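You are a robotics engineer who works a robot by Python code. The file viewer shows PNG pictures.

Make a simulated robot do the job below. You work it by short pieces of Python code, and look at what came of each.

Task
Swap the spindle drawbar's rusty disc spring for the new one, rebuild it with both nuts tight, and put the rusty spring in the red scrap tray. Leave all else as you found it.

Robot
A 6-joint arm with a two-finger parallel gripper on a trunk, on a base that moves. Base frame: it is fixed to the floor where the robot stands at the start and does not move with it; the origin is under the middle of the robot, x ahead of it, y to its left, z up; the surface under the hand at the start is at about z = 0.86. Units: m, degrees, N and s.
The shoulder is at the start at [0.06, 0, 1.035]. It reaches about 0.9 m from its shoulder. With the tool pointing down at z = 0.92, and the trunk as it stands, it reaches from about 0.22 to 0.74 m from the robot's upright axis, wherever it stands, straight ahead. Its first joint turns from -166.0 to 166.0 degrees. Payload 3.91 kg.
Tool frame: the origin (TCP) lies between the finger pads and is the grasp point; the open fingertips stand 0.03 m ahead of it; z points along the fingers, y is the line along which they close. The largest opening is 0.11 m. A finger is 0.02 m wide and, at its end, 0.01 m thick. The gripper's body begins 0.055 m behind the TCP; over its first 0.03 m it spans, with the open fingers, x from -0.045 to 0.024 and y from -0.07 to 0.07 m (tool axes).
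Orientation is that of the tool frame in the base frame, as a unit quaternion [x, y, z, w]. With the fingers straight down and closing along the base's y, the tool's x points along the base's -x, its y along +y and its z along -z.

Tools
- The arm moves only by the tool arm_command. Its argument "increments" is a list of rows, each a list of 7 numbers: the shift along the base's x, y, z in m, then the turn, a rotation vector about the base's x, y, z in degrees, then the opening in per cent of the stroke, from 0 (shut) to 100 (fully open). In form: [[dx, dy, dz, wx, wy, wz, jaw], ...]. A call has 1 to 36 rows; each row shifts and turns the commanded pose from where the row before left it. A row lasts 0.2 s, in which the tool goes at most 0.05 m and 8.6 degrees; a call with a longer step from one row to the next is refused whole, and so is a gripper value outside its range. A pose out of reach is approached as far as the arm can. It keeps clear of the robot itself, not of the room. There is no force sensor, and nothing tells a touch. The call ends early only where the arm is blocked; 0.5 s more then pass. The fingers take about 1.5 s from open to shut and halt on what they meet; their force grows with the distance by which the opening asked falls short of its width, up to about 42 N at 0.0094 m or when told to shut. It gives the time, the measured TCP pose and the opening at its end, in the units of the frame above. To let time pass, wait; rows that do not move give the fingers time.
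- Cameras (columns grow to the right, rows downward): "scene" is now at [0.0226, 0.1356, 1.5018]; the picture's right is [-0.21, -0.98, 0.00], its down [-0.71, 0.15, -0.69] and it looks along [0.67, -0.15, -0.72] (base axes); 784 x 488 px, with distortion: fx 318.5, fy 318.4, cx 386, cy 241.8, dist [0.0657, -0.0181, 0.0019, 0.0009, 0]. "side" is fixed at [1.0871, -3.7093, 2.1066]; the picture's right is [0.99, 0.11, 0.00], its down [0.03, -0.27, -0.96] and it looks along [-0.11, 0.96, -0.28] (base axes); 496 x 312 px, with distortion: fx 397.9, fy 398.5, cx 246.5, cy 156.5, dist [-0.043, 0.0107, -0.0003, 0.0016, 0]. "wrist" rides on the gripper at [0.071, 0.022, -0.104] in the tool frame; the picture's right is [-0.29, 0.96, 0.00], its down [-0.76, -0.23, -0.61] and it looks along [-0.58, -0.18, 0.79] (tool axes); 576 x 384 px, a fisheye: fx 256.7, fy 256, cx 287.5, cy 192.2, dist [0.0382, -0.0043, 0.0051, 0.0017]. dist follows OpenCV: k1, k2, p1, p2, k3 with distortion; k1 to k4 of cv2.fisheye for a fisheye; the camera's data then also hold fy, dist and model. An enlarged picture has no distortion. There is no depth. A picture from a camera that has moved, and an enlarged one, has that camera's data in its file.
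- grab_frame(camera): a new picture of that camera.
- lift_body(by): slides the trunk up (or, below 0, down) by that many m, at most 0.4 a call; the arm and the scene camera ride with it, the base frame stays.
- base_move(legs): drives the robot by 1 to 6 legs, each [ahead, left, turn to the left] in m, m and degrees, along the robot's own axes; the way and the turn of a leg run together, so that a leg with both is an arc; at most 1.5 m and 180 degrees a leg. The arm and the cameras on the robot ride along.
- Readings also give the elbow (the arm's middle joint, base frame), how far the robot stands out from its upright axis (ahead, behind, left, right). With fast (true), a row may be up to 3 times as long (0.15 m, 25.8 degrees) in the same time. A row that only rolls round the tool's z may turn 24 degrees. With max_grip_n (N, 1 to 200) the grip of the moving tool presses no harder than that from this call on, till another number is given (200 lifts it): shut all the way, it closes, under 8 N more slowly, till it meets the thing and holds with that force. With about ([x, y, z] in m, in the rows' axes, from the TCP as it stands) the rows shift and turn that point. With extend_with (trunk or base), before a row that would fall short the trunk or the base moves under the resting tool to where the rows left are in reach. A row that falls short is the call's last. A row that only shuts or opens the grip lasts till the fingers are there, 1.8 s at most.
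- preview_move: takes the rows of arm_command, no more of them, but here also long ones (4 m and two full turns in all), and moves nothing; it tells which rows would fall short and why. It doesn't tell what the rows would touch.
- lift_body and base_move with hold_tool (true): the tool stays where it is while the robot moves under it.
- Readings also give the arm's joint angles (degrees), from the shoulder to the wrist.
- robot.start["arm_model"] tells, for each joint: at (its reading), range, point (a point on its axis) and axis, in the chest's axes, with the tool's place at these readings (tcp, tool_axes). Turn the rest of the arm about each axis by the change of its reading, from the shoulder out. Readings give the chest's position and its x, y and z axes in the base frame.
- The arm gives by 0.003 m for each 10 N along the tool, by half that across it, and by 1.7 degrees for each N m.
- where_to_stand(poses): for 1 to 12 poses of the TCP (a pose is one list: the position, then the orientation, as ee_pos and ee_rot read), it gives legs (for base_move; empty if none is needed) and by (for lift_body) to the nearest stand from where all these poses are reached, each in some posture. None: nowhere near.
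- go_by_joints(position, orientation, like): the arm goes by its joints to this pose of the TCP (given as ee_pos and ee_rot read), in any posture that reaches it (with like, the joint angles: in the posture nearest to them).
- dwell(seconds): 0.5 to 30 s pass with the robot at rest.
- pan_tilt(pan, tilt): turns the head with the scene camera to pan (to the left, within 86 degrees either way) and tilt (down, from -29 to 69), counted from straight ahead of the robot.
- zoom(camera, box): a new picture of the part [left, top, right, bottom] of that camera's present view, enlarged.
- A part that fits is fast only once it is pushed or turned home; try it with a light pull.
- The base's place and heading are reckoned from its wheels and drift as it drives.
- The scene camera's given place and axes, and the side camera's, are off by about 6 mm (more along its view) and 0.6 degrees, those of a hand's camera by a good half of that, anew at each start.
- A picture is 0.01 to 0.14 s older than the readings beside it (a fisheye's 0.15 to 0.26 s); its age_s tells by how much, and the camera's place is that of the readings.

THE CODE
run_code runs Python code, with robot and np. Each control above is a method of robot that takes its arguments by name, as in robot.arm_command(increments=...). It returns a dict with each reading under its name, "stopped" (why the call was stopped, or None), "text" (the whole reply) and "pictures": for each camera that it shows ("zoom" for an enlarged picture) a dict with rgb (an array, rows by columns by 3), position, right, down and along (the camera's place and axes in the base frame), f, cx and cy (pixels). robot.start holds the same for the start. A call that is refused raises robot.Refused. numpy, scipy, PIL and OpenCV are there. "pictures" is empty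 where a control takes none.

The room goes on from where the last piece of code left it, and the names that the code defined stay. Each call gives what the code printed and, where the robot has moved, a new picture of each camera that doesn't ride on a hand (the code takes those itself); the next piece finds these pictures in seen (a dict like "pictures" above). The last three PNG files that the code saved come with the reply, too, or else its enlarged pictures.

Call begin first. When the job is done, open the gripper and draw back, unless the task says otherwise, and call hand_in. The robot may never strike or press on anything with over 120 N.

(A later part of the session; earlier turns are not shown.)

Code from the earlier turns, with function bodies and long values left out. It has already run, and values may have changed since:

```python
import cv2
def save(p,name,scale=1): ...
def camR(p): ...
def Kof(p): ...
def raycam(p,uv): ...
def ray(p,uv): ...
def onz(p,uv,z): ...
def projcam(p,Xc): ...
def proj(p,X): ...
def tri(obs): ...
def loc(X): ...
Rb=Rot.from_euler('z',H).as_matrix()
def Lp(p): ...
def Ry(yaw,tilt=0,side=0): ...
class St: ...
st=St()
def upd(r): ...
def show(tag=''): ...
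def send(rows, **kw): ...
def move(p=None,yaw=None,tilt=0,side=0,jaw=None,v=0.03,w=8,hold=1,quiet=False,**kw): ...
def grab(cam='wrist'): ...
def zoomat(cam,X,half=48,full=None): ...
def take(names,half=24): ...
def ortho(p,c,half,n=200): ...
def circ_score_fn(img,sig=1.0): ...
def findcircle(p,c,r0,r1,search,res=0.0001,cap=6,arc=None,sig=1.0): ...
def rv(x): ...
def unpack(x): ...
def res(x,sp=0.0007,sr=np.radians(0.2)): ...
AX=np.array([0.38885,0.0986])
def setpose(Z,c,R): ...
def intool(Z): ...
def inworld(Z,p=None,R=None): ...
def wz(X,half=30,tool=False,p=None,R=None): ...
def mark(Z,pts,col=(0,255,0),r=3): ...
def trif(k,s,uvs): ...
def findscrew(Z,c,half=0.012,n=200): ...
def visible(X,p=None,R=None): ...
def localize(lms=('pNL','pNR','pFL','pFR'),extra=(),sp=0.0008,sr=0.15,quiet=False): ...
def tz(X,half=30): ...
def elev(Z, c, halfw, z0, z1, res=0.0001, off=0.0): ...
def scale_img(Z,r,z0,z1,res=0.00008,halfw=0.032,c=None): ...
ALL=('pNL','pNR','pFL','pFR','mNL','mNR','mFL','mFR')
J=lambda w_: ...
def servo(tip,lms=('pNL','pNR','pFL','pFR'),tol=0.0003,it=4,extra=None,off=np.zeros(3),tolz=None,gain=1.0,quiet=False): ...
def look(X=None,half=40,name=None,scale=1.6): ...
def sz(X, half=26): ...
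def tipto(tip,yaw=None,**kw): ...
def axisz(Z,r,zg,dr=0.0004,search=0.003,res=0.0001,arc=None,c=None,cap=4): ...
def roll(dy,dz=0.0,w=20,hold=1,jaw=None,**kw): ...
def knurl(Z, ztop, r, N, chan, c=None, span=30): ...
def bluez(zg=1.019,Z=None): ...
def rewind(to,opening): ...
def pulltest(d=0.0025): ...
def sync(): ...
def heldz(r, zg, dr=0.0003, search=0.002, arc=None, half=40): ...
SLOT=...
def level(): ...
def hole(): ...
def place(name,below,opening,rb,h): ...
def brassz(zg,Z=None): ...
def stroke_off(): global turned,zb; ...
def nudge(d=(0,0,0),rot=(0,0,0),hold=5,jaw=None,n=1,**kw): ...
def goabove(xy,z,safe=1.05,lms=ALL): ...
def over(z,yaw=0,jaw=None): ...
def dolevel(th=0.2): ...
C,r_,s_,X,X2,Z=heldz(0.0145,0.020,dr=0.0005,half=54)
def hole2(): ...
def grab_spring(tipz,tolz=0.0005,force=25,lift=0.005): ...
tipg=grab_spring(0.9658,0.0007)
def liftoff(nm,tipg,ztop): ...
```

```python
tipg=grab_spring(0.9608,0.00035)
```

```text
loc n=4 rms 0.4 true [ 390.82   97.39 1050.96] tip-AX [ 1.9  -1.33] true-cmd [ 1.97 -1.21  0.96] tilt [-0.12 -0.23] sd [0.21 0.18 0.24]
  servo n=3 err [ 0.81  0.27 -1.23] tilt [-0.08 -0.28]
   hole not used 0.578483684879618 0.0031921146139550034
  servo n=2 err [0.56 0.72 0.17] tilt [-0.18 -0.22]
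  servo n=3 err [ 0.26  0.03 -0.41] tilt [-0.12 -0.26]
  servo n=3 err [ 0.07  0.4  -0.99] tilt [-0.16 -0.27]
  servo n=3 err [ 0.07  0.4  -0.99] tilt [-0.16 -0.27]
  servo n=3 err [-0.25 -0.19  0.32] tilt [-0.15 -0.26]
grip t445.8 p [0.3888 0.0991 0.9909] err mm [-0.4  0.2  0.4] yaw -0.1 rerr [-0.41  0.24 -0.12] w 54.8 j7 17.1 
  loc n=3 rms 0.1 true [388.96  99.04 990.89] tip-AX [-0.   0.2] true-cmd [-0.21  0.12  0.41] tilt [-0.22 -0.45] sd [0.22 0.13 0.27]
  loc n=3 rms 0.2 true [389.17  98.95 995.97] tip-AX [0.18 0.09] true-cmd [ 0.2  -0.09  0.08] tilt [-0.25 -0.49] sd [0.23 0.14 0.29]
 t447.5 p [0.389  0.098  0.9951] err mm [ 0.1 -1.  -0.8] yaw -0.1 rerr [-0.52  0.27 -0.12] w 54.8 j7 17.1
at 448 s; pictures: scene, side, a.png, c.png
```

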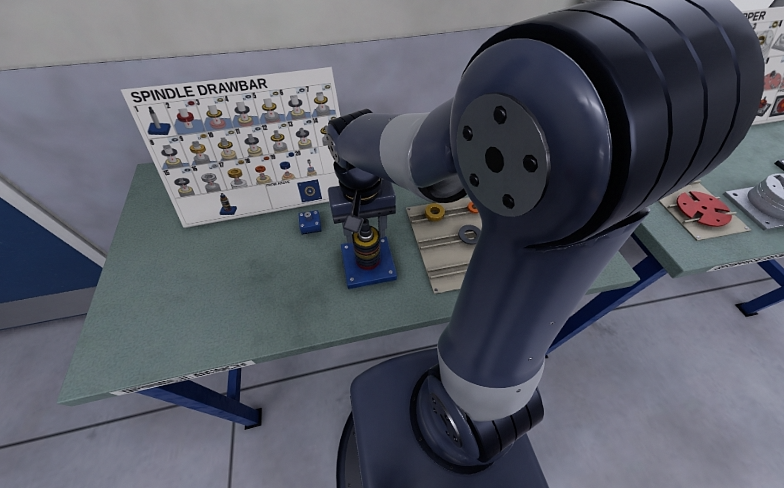

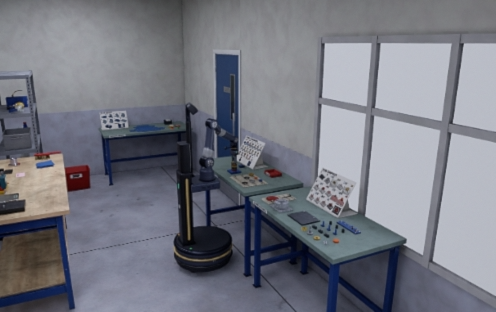

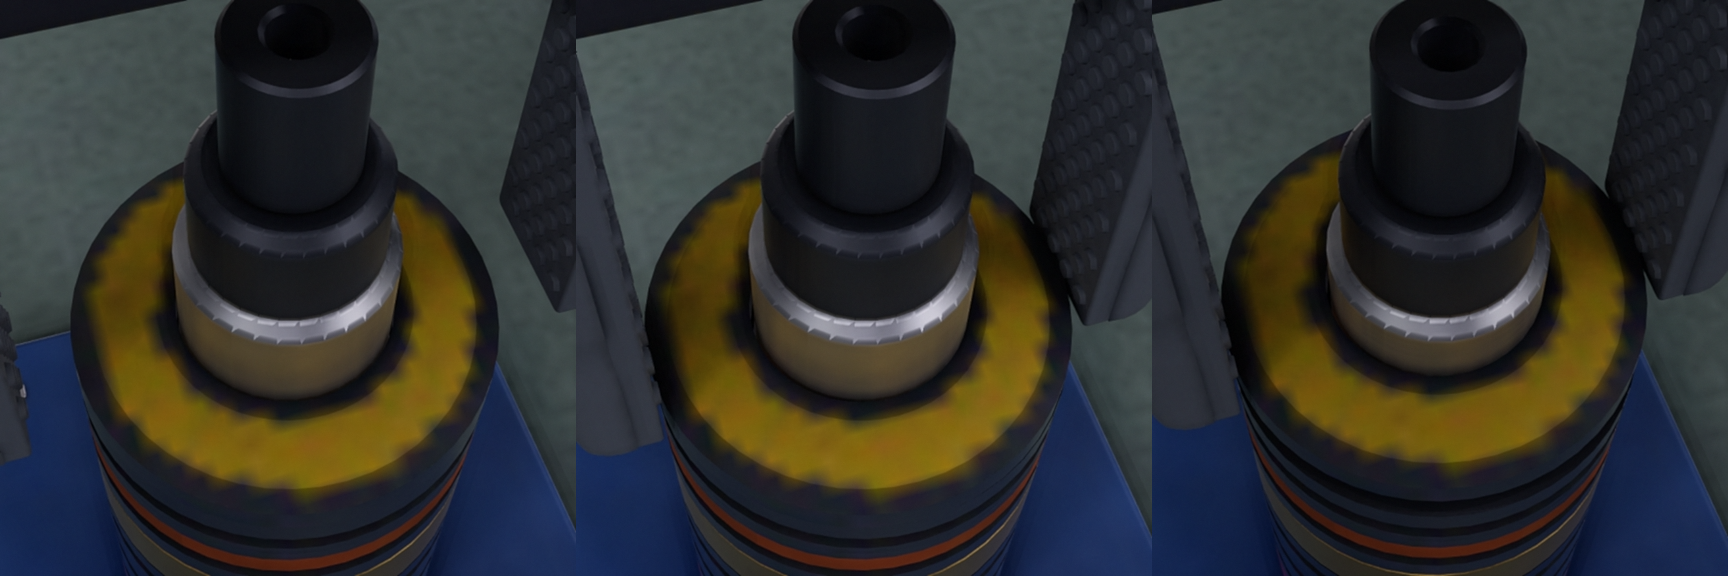

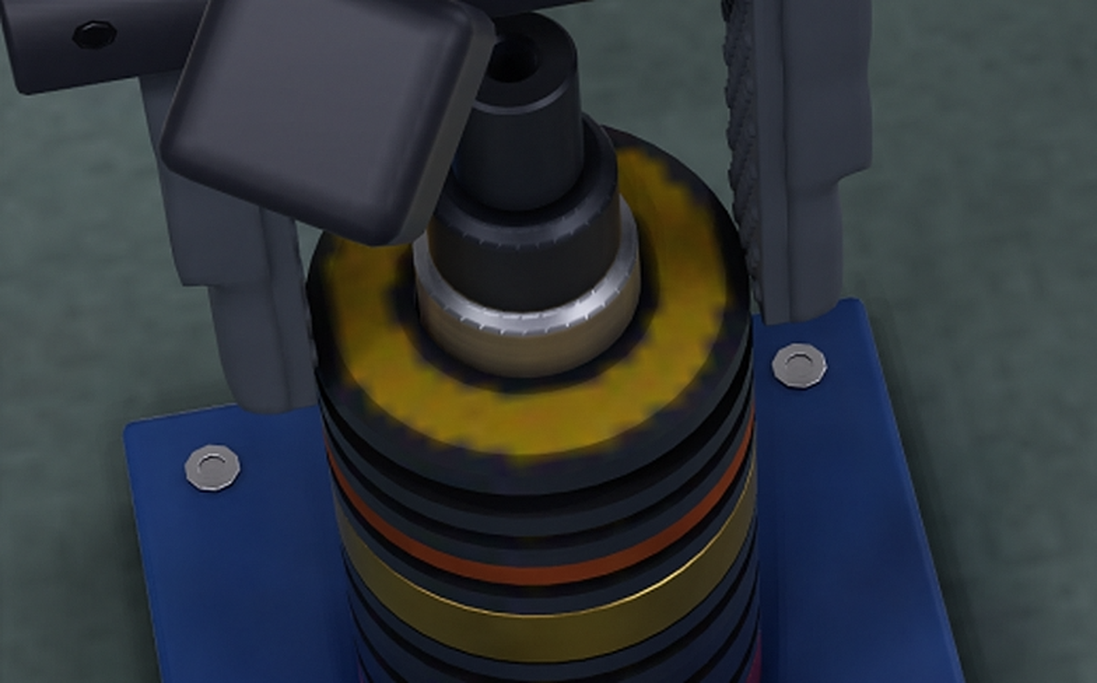

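```python
liftoff('s14',tipg,0.964)
place('s14',tipg-0.960,0.069,0.01425,0.0055)
import shutil; shutil.copy('a.png','d.png')
tipg=grab_spring(0.9548,0.0006)
```

```text
loc n=3 rms 0.2 true [ 389.01   98.89 1079.67] tip-AX [0.04 0.1 ] true-cmd [ 0.04 -0.15 -0.25] tilt [-0.23 -0.37] sd [0.4  0.43 0.25]
held [ 0.0689  0.157  26.8896] 0.027921755893306904 0.6018880303410344 w 0.0548
  loc n=3 rms 0.4 true [ 328.3 -182.9  929.2] tip-AX [ -60.61 -281.63] true-cmd [-0.7  2.1 -0.8] tilt [-0.13 -0.25] sd [0.24 0.4  0.23]
  loc n=3 rms 0.3 true [ 329.56 -185.68  908.13] tip-AX [ -59.34 -284.4 ] true-cmd [ 0.56 -0.68  0.54] tilt [-0.09 -0.23] sd [0.21 0.39 0.22]
  loc n=2 rms 0.2 true [ 329.68 -184.47  903.6 ] tip-AX [ -59.31 -283.26] true-cmd [ 0.98  0.05 -0.45] tilt [-0.26 -0.37] sd [0.23 0.48 0.31]
  loc n=2 rms 0.3 true [ 329.82 -184.32  903.27] tip-AX [ -59.17 -283.11] true-cmd [1.12 0.2  0.83] tilt [-0.27 -0.36] sd [0.23 0.49 0.32]
open t463.0 p [ 0.331  -0.1856  0.9032] err mm [ 2.3 -1.1  0.8] yaw -0.1 rerr [-0.41  0.24 -0.12] w 69.1 j7 -33.7 
  loc n=4 rms 0.9 true [ 327.81 -185.52  952.8 ] tip-AX [ -61.23 -284.23] true-cmd [-0.88 -1.    0.36] tilt [-0.36 -0.21] sd [0.23 0.45 0.24]
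placed s14 [ 0.3302 -0.1843  0.8772] 0.014226709789819453 0.6225112008167882
  loc n=4 rms 0.2 true [ 390.68   96.87 1051.02] tip-AX [ 1.85 -1.72] true-cmd [ 1.83 -1.73  1.02] tilt [0.02 0.02] sd [0.21 0.18 0.22]
   hole not used 0.5763070264886381 0.0031890355050971236
  servo n=2 err [-0.92 -1.87 -1.51] tilt [-0.01  0.06]
   hole not used 0.5568161268394057 0.0031813155912978263
  servo n=2 err [-0.94 -0.64 -1.17] tilt [-0.04  0.01]
  servo n=2 err [-0.08  0.05 -0.4 ] tilt [-0.01  0.05]
grip t477.7 p [0.3892 0.0978 0.985 ] err mm [ 0.2 -0.7 -0.2] yaw -0.1 rerr [ 0.    0.   -0.12] w 55.0 j7 16.6 
  loc n=2 rms 0.2 true [389.13  98.41 985.54] tip-AX [ 0.27 -0.17] true-cmd [ 0.19 -0.12  0.34] tilt [-0.02  0.04] sd [0.26 0.27 0.3 ]
  loc n=3 rms 0.1 true [388.96  98.61 989.68] tip-AX [ 0.18 -0.04] true-cmd [-0.17  0.21 -0.86] tilt [ 0.15 -0.11] sd [0.22 0.13 0.27]
 t479.4 p [0.3888 0.0979 0.9901] err mm [-0.4 -0.5 -0.4] yaw -0.1 rerr [-0.14 -0.08 -0.12] w 55.0 j7 16.7
at 479 s; pictures: scene, side, d.png, a.png, c.png
```

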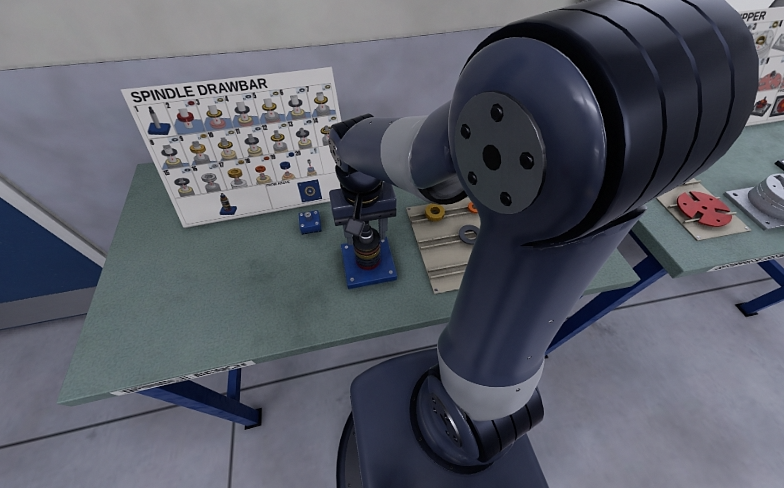

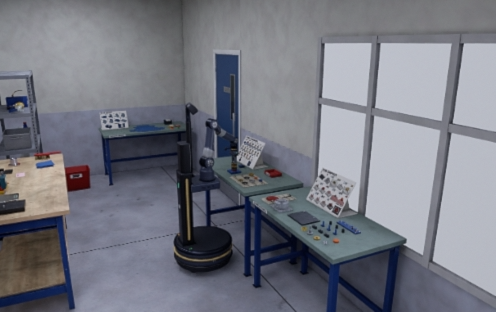

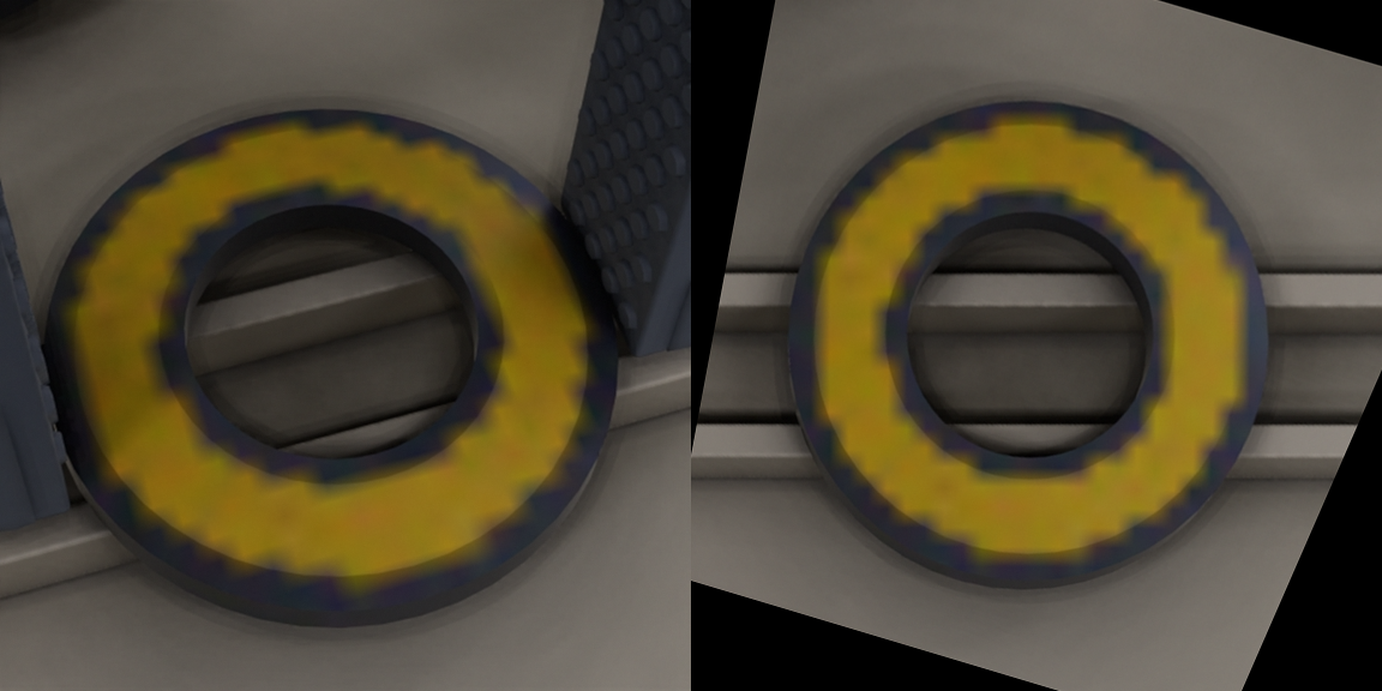

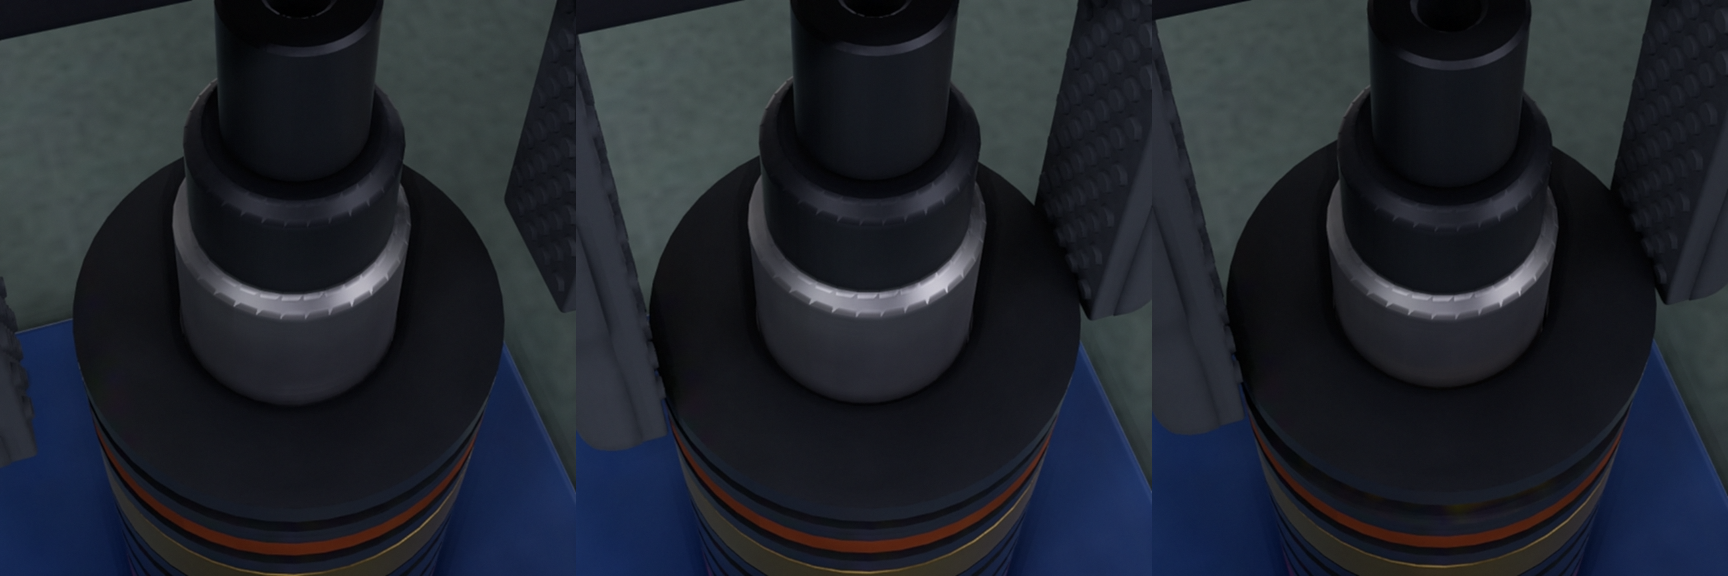

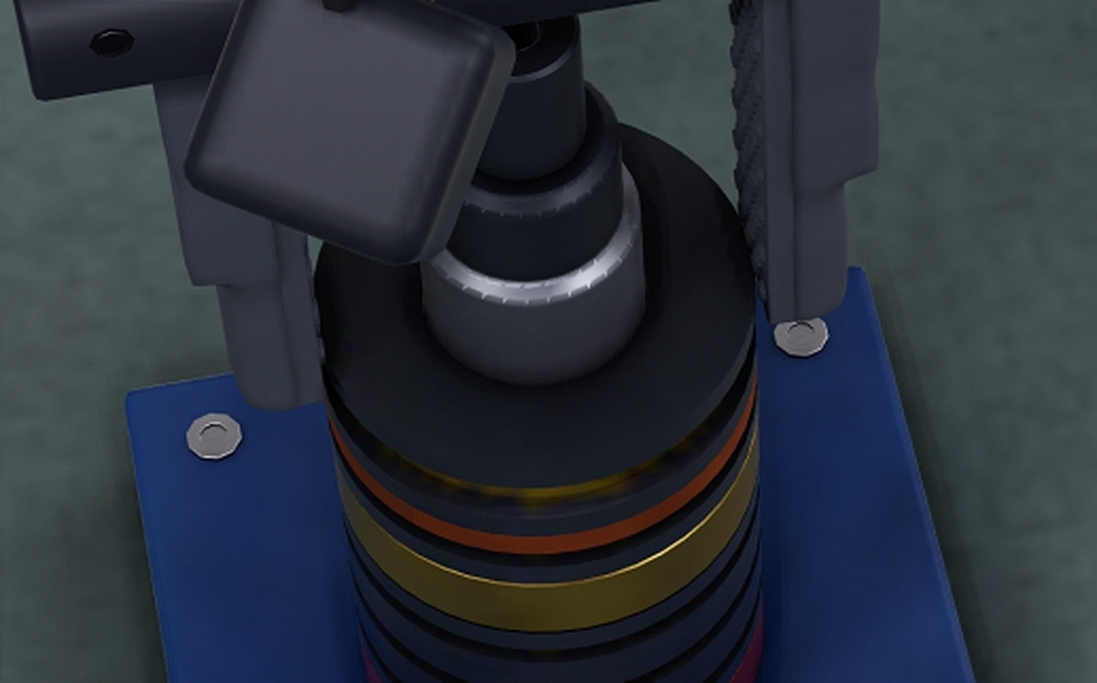

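```python
SLOT['s12']=(0.409,-0.064)
liftoff('s13',tipg,0.960)
place('s13',tipg-0.9545,0.069,0.01425,0.0045)
shutil.copy('a.png','d.png')
tipg=grab_spring(0.9496,0.00035)
```

```text
loc n=3 rms 0.1 true [ 388.05   98.94 1079.01] tip-AX [-0.77  0.28] true-cmd [-1.08  0.53 -1.84] tilt [ 0.07 -0.13] sd [0.43 0.43 0.25]
held [ 0.5035  0.0711 25.5356] 0.027893114147986238 0.5856722836445516 w 0.055
  loc n=4 rms 0.6 true [326.19 -91.72 933.23] tip-AX [ -62.73 -190.27] true-cmd [-2.81 -1.72  3.23] tilt [-0.13  0.1 ] sd [0.17 0.32 0.21]
  loc n=4 rms 0.7 true [330.94 -88.74 907.1 ] tip-AX [ -57.97 -187.31] true-cmd [ 1.94  1.26 -0.63] tilt [-0.11  0.05] sd [0.16 0.27 0.19]
  loc n=4 rms 0.6 true [330.23 -89.87 904.03] tip-AX [ -58.66 -188.47] true-cmd [ 2.36  0.9  -1.34] tilt [-0.08 -0.  ] sd [0.15 0.24 0.18]
  loc n=4 rms 0.3 true [329.84 -89.61 903.39] tip-AX [ -59.06 -188.22] true-cmd [ 1.97  1.16 -0.08] tilt [-0.09 -0.01] sd [0.15 0.24 0.18]
open t494.7 p [ 0.3301 -0.0894  0.9016] err mm [ 2.2  1.4 -1.9] yaw -0.1 rerr [-0.11  0.03 -0.12] w 68.8 j7 -18.3 
  loc n=5 rms 0.9 true [329.29 -89.99 950.66] tip-AX [ -59.61 -188.6 ] true-cmd [ 1.41  0.78 -2.81] tilt [-0.08 -0.01] sd [0.17 0.17 0.16]
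placed s13 [ 0.3293 -0.0895  0.8762] 0.014152702740554742 0.5822572638044451
  loc n=4 rms 0.4 true [ 390.32   98.87 1051.73] tip-AX [1.45 0.22] true-cmd [1.47 0.27 1.73] tilt [-0.04 -0.1 ] sd [0.21 0.18 0.23]
  servo n=2 err [ 0.5   0.13 -3.13] tilt [-0.14 -0.07]
  servo n=2 err [ 0.34  0.44 -1.03] tilt [-0.13 -0.09]
  servo n=2 err [ 0.01 -0.07  0.4 ] tilt [-0.12 -0.04]
  servo n=2 err [ 0.02 -0.08  0.4 ] tilt [-0.12 -0.04]
  servo n=2 err [-0.18  0.27 -0.08] tilt [-0.11 -0.06]
grip t511.6 p [0.3884 0.0981 0.9799] err mm [-0.7 -0.3  0.2] yaw -0.1 rerr [-0.22  0.06 -0.12] w 54.8 j7 16.7 
  loc n=2 rms 0.1 true [388.8   98.49 980.23] tip-AX [-0.07 -0.21] true-cmd [-0.28  0.13  0.55] tilt [-0.05 -0.19] sd [0.25 0.26 0.29]
  loc n=2 rms 0.2 true [388.96  98.23 984.34] tip-AX [-0.01 -0.46] true-cmd [ 0.15 -0.26 -0.89] tilt [-0.22 -0.16] sd [0.27 0.27 0.3 ]
 t513.3 p [0.3895 0.0978 0.9839] err mm [ 0.7 -0.7 -1.3] yaw -0.1 rerr [-0.19  0.17 -0.12] w 54.8 j7 16.7
at 513 s; pictures: scene, side, d.png, a.png, c.png
```

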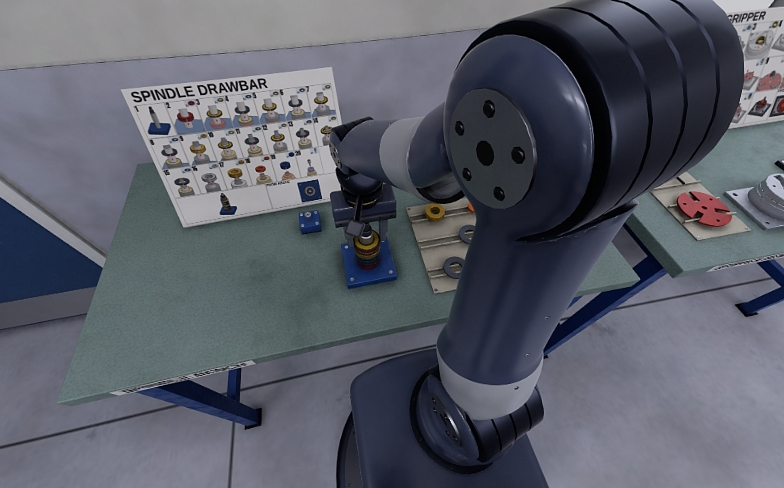

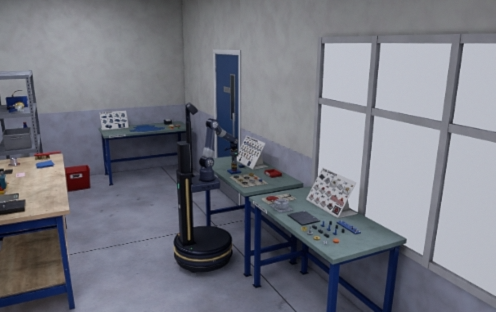

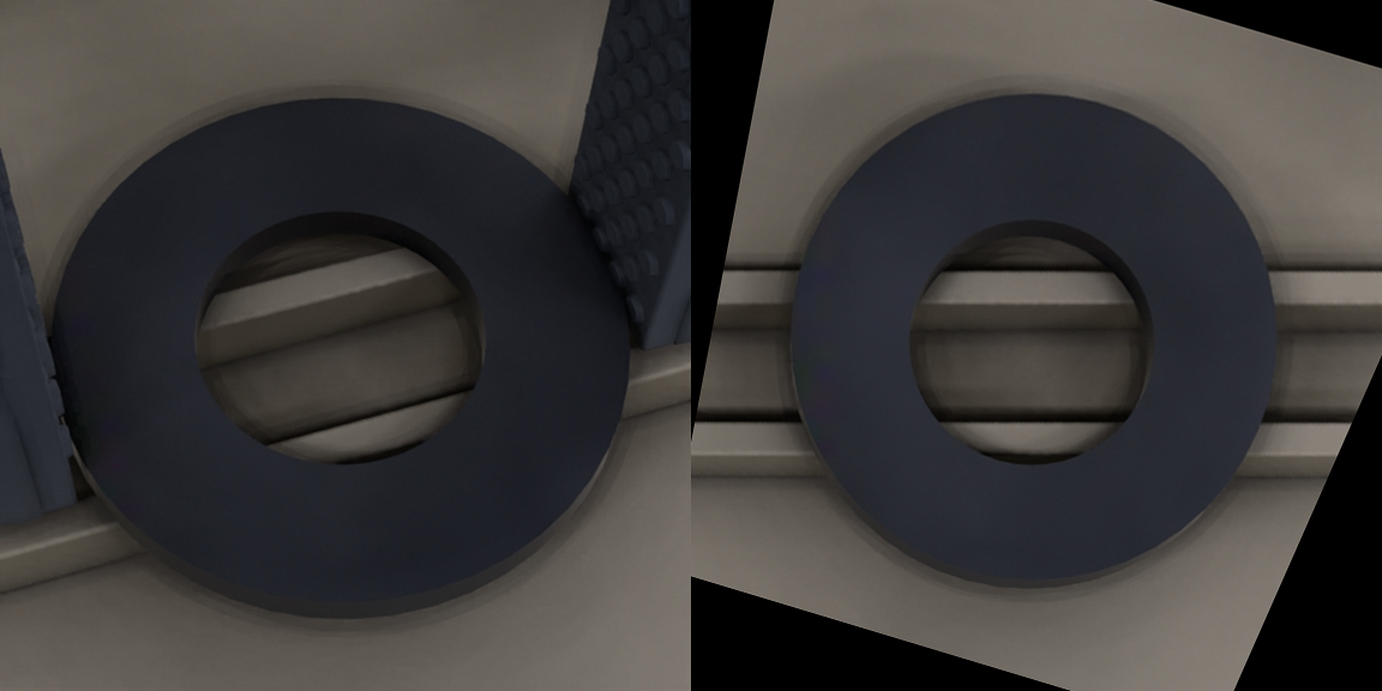

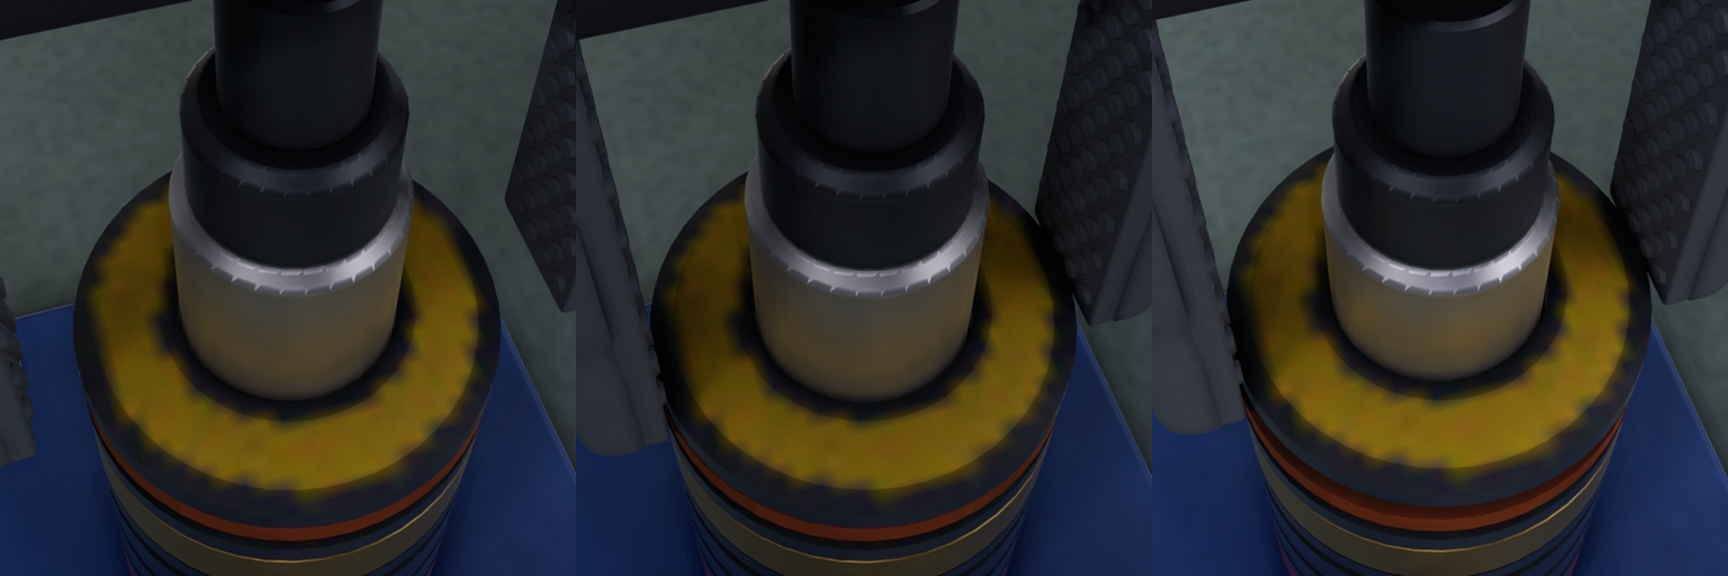

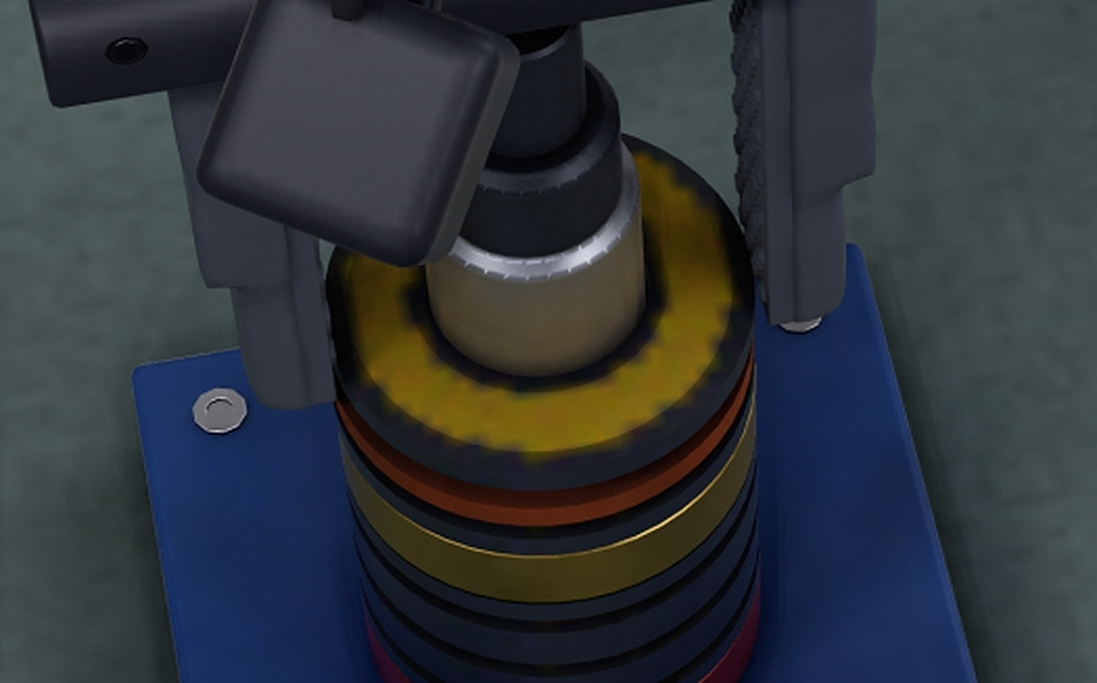

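```python
liftoff('s12',tipg,0.9529)
place('s12',tipg-0.9489,0.068,0.01425,0.0055)
shutil.copy('a.png','d.png')
tipg=grab_spring(0.9437,0.0006)
```

```text
loc n=3 rms 0.2 true [ 388.79   98.   1079.73] tip-AX [-0.14 -0.67] true-cmd [-0.01 -0.49 -1.15] tilt [-0.16 -0.12] sd [0.4  0.45 0.25]
held [-0.0576  0.123  27.3282] 0.027984134718380987 0.5970907900740401 w 0.0548
  loc n=2 rms 0.1 true [407.77 -65.99 929.05] tip-AX [  18.81 -164.68] true-cmd [-1.23 -1.99 -0.95] tilt [-0.22 -0.16] sd [0.27 0.19 0.36]
  loc n=2 rms 0.1 true [409.67 -62.41 908.72] tip-AX [  20.71 -161.11] true-cmd [0.67 1.59 0.69] tilt [-0.2  -0.19] sd [0.24 0.16 0.34]
  loc n=2 rms 0.1 true [409.15 -62.41 904.38] tip-AX [  20.2 -161.1] true-cmd [0.49 2.48 0.04] tilt [-0.19 -0.16] sd [0.23 0.16 0.34]
  loc n=2 rms 0.1 true [408.35 -62.81 903.53] tip-AX [  19.46 -161.52] true-cmd [-0.32  2.08  1.14] tilt [-0.08 -0.21] sd [0.24 0.16 0.34]
open t528.2 p [ 0.4081 -0.0628  0.903 ] err mm [-0.6  2.1  0.6] yaw -0.1 rerr [-0.19  0.17 -0.12] w 68.1 j7 -9.9 
  loc n=3 rms 0.6 true [409.2  -62.5  954.22] tip-AX [  20.28 -161.23] true-cmd [0.54 2.39 1.83] tilt [-0.13 -0.24] sd [0.28 0.23 0.35]
placed s12 [ 0.4087 -0.0629  0.8772] 0.01425633353282188 0.5818755654659429
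  loc n=4 rms 0.4 true [ 387.96  100.12 1049.59] tip-AX [-0.88  1.37] true-cmd [-0.89  1.52 -0.41] tilt [ 0.02 -0.29] sd [0.21 0.18 0.22]
  servo n=2 err [-1.9   1.13 -2.32] tilt [ 0.09 -0.24]
  servo n=2 err [-0.13 -0.39 -0.65] tilt [ 0.   -0.25]
  servo n=2 err [-0.3  -0.03 -0.24] tilt [ 0.   -0.25]
grip t541.8 p [0.3891 0.0989 0.9737] err mm [-0.   0.1 -0.2] yaw -0.0 rerr [-0.11  0.03 -0.01] w 55.1 j7 16.6 
  loc n=2 rms 0.3 true [389.43  98.5  973.66] tip-AX [ 0.58 -0.15] true-cmd [ 0.28 -0.26 -0.28] tilt [-0.01 -0.1 ] sd [0.24 0.24 0.28]
  loc n=2 rms 0.2 true [389.21  98.76 979.17] tip-AX [0.4  0.12] true-cmd [-0.22  0.25  0.51] tilt [ 0.07 -0.07] sd [0.25 0.27 0.29]
 t543.5 p [0.3894 0.0978 0.9792] err mm [-0.1 -0.7  0.5] yaw -0.0 rerr [-0.14 -0.08 -0.01] w 55.1 j7 16.8
at 544 s; pictures: scene, side, d.png, a.png, c.png
```

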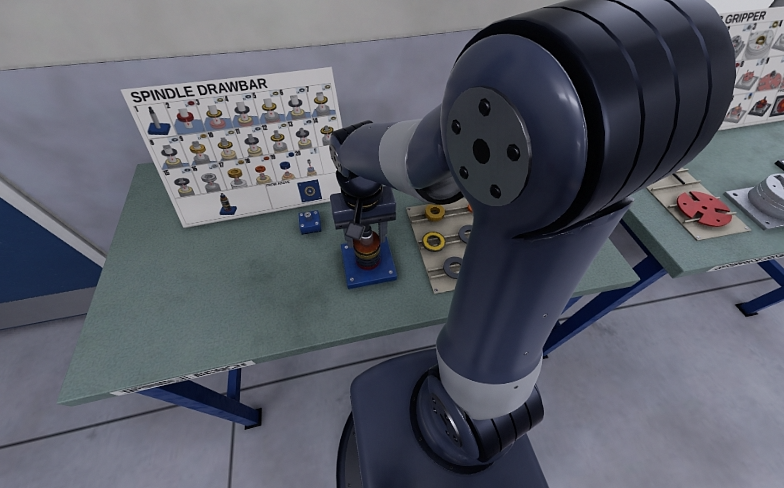

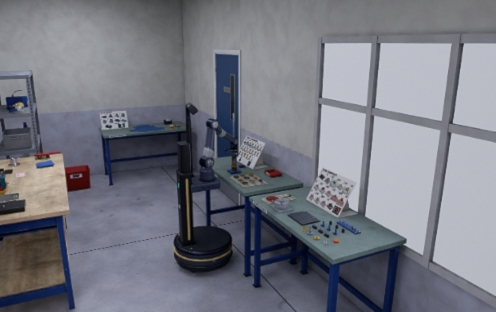

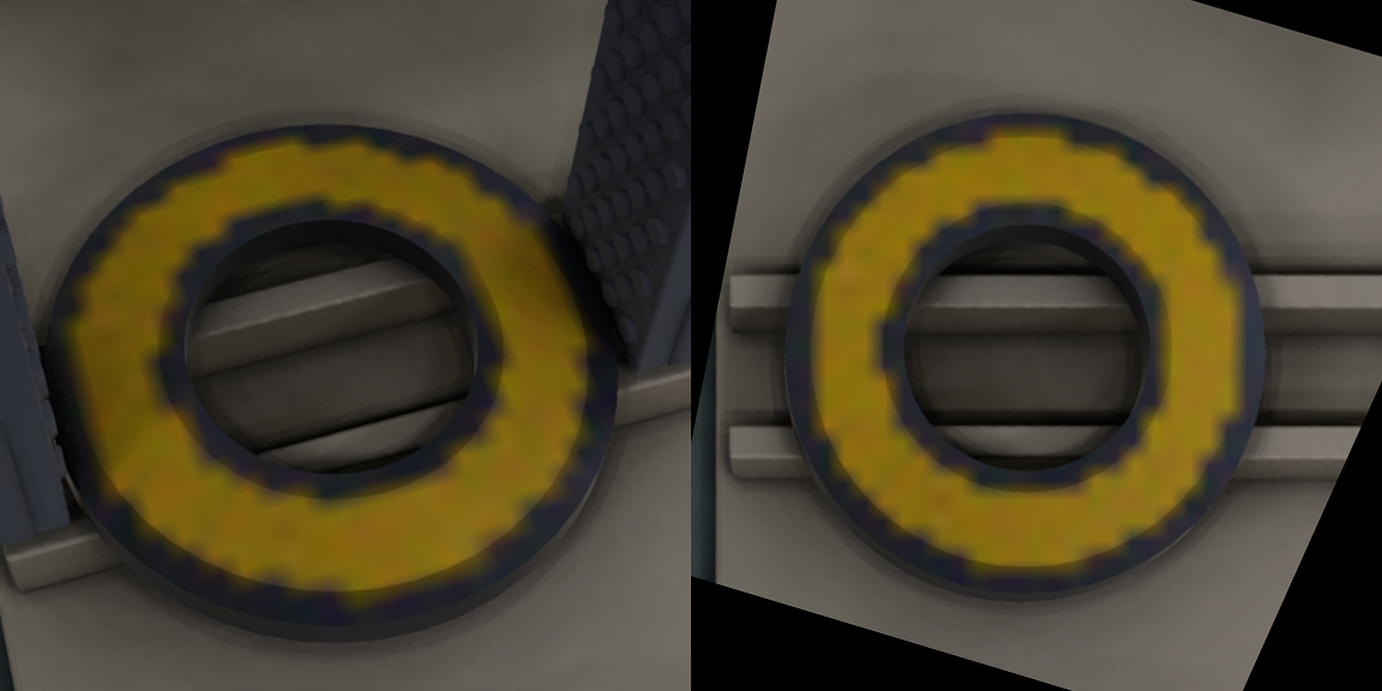

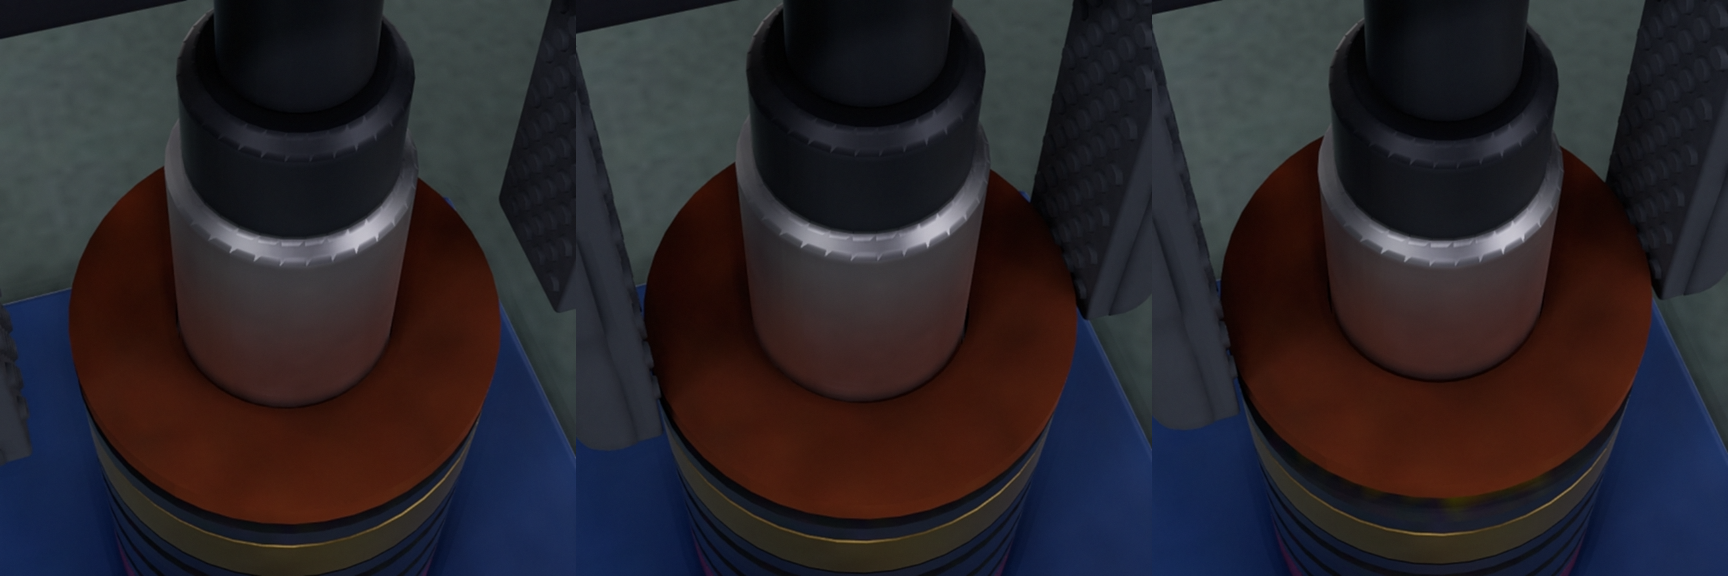

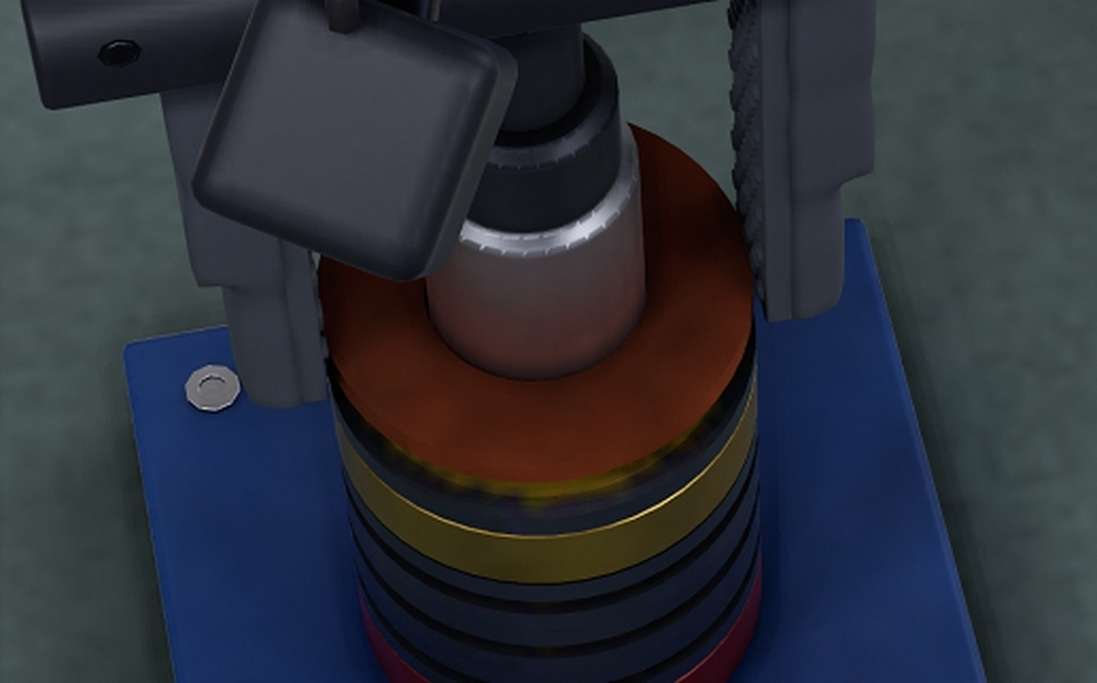

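```python
liftoff('rusty',tipg,0.9488)
TR=np.array([0.697,-0.146])
tipto([0.55,-0.1,1.03],0,v=0.025,hold=0,quiet=True)
d=Rb@(np.array([*TR,0.895])-st.cp)
print(robot.preview_move(increments=[[*map(float,d),0,0,0,0]])['text'])
tipto([0.66,-0.14,0.96],0,v=0.02,hold=0,quiet=True)
tipto([*TR,0.915],0,v=0.015,hold=6); localize(ALL); sync()
Z=tz([*TR,0.89],110); save(ortho(Z,[*TR,0.895],0.1,800),'a.png'); save(grab(),'c.png',2); print(st.r['text'])
```

```text
loc n=3 rms 0.3 true [ 388.9    99.63 1079.35] tip-AX [0.08 0.97] true-cmd [-0.53  1.12 -0.14] tilt [ 0.07 -0.11] sd [0.45 0.43 0.26]
held [ 0.5431  0.0211 24.8577] 0.027872084934670867 0.6044229823558028 w 0.0551
every row is in reach
 t556.8 p [ 0.698  -0.1474  0.9436] err mm [ 1.  -1.4 -1.4] yaw -0.0 rerr [-0.11  0.03 -0.01] w 55.1 j7 -13.0 
  loc n=0 rms 0.0 true [ 698.   -147.36  943.6 ] tip-AX [ 309.13 -246.02] true-cmd [ 1.   -1.36 -1.4 ] tilt [-0.03 -0.11] sd [0.8 0.8 0.8]
t: 556.8
ee_pos: [0.9193, 0.0568, 0.9436]
ee_rot: [-0.273, 0.962, -0.001, 0.0]
width: 0.0551
joint angles: [13.2, 66.3, 0.0, 28.6, 0.1, 85.0, -13.0]
elbow: [0.6058, -0.0483, 1.2084]
joints allow a turn about the tool's z of: [180.0, -160.0]
trunk travel left (down, up): [-0.475, 0.115]
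robot x, y, heading: [0.248, -0.1846, 31.7]
stands out: [0.744, 0.296, 0.296, 0.296]
chest position: [0.2487, -0.183, 1.0351]
chest axes: [[0.8503, 0.5262, -0.0014], [-0.5262, 0.8503, -0.0001], [0.0011, 0.0008, 1.0]]
head pan, tilt: [-12.0, 54.9]
at 557 s; pictures: scene, side, b.png, a.png, c.png
```

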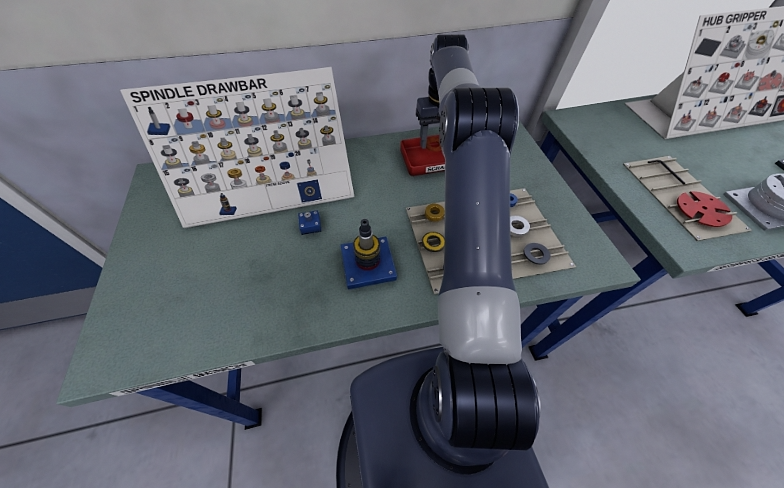

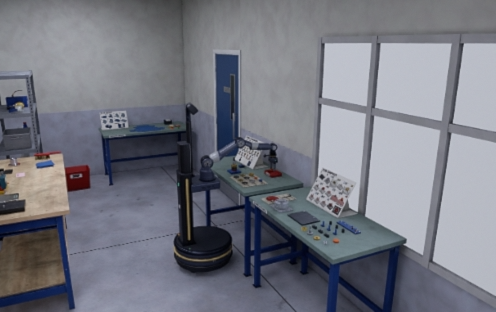

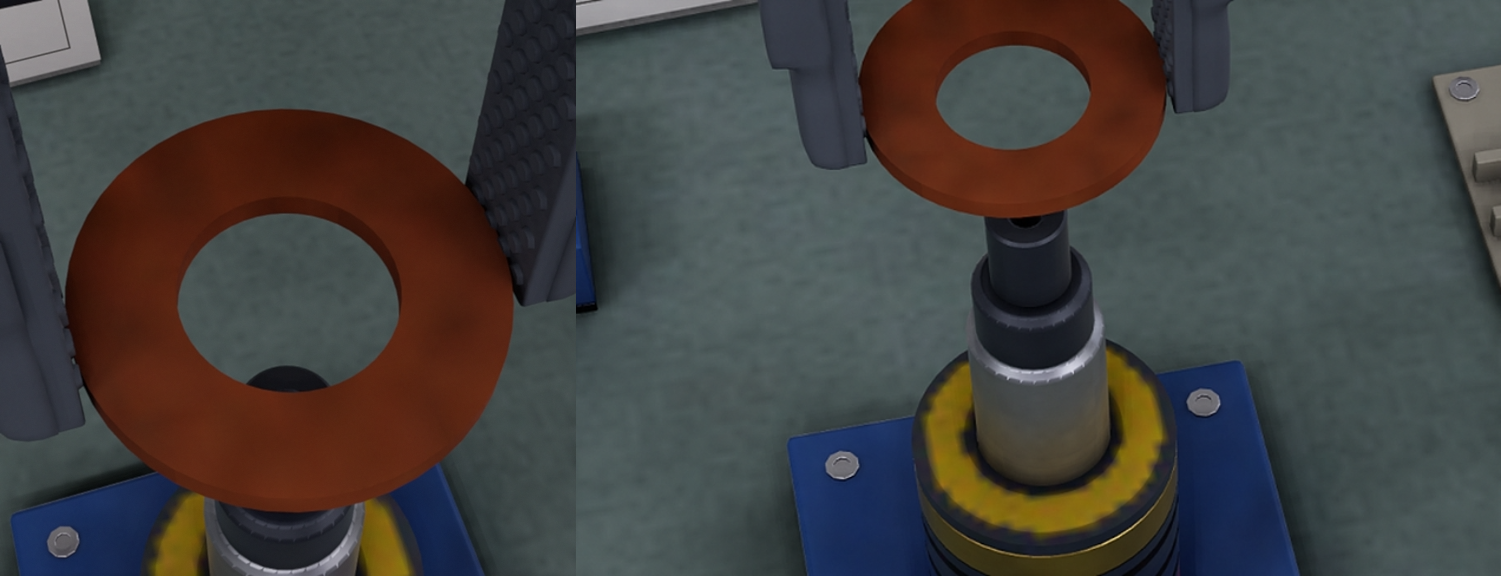

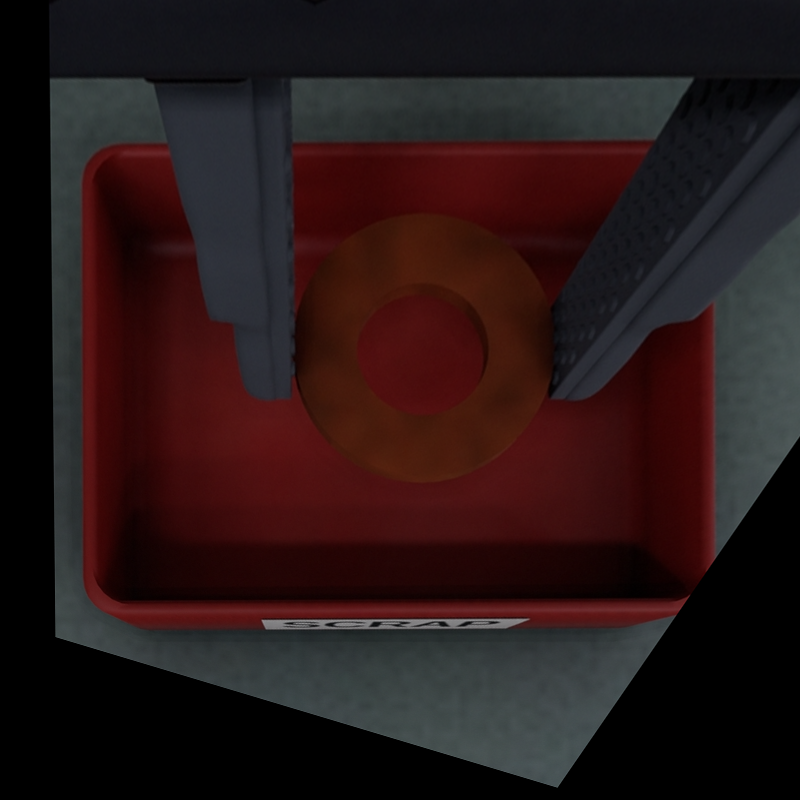

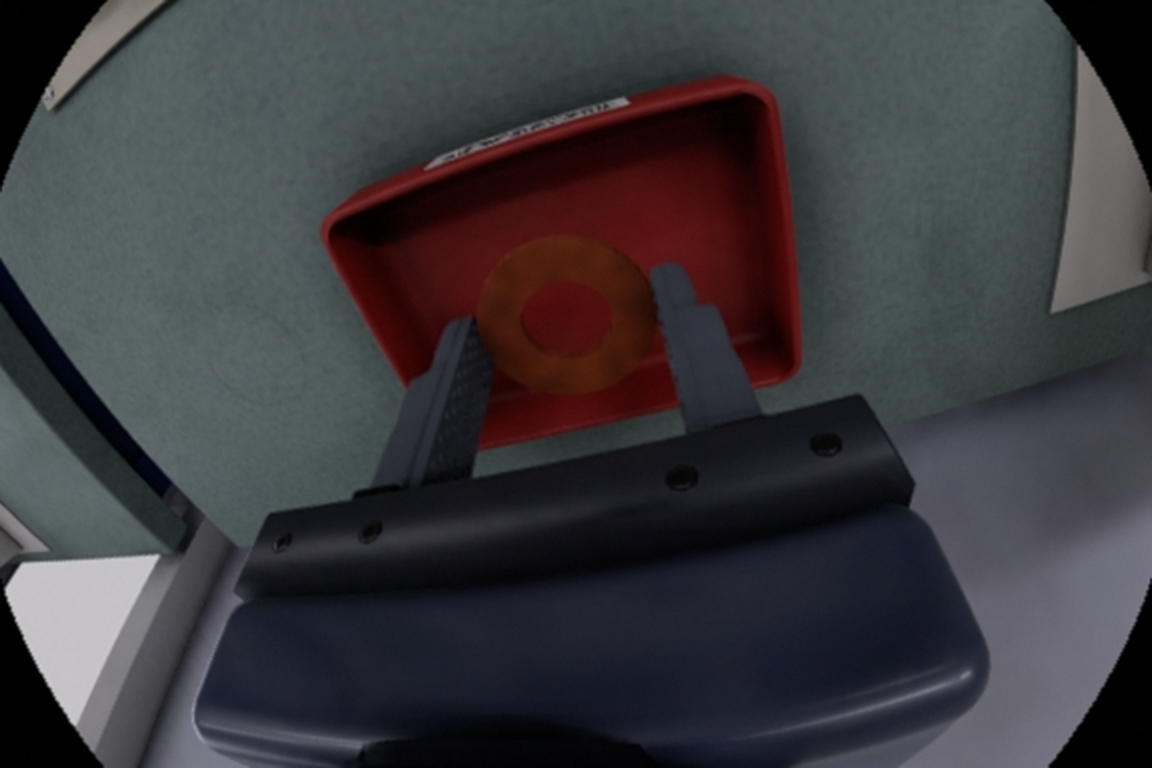

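```python
tipto([*TR,0.869],0,v=0.008,hold=5)
def rimrow():
    Z=wz([0.05,0,0.0],40,tool=True); g=cv2.cvtColor(Z['rgb'],cv2.COLOR_RGB2GRAY).astype(np.float32); return g
g0=rimrow(); win=cv2.createHanningWindow((576,576),cv2.CV_32F)
for k in range(4):
    nudge([0,0,-0.0017]); g1=rimrow(); sh,_=cv2.phaseCorrelate(g0.copy(),g1.copy(),win); g0=g1; show('shift %s'%np.round(sh,1))
    if st.p[2]<0.8935: break
nudge(jaw=J(0.068),hold=3); show('open')
nudge([0,0,0.07],n=6); localize(ALL); sync()
save(grab(),'c.png',2)
```

```text
t559.1 p [ 0.6964 -0.1448  0.9005] err mm [-0.6  1.2  1.5] yaw -0.0 rerr [-0.11  0.03 -0.01] w 55.1 j7 -12.9 
shift [-10.2  11.1] t560.4 p [ 0.697  -0.1451  0.8992] err mm [0.  0.9 1.9] yaw -0.0 rerr [-0.11  0.03 -0.01] w 55.1 j7 -12.9 
shift [3.  8.3] t561.7 p [ 0.6955 -0.1464  0.8964] err mm [-1.5 -0.4  0.8] yaw -0.0 rerr [-0.11  0.03 -0.01] w 55.1 j7 -12.9 
shift [-4.7  4.8] t563.0 p [ 0.6966 -0.1452  0.8957] err mm [-0.4  0.8  1.8] yaw -0.0 rerr [-0.11  0.03 -0.01] w 55.1 j7 -12.9 
shift [-1.3 19.4] t564.3 p [ 0.6968 -0.1445  0.8947] err mm [-0.2  1.5  2.5] yaw -0.0 rerr [-0.11  0.03 -0.01] w 55.1 j7 -12.8 
open t565.5 p [ 0.6967 -0.1443  0.8942] err mm [-0.3  1.7  2. ] yaw -0.0 rerr [-0.08  0.14 -0.01] w 68.0 j7 -12.8 
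  loc n=0 rms 0.0 true [ 697.19 -144.87  963.3 ] tip-AX [ 308.27 -243.51] true-cmd [0.19 1.13 1.1 ] tilt [-0.14 -0.08] sd [0.8 0.8 0.8]
at 568 s; pictures: scene, side, c.png
```

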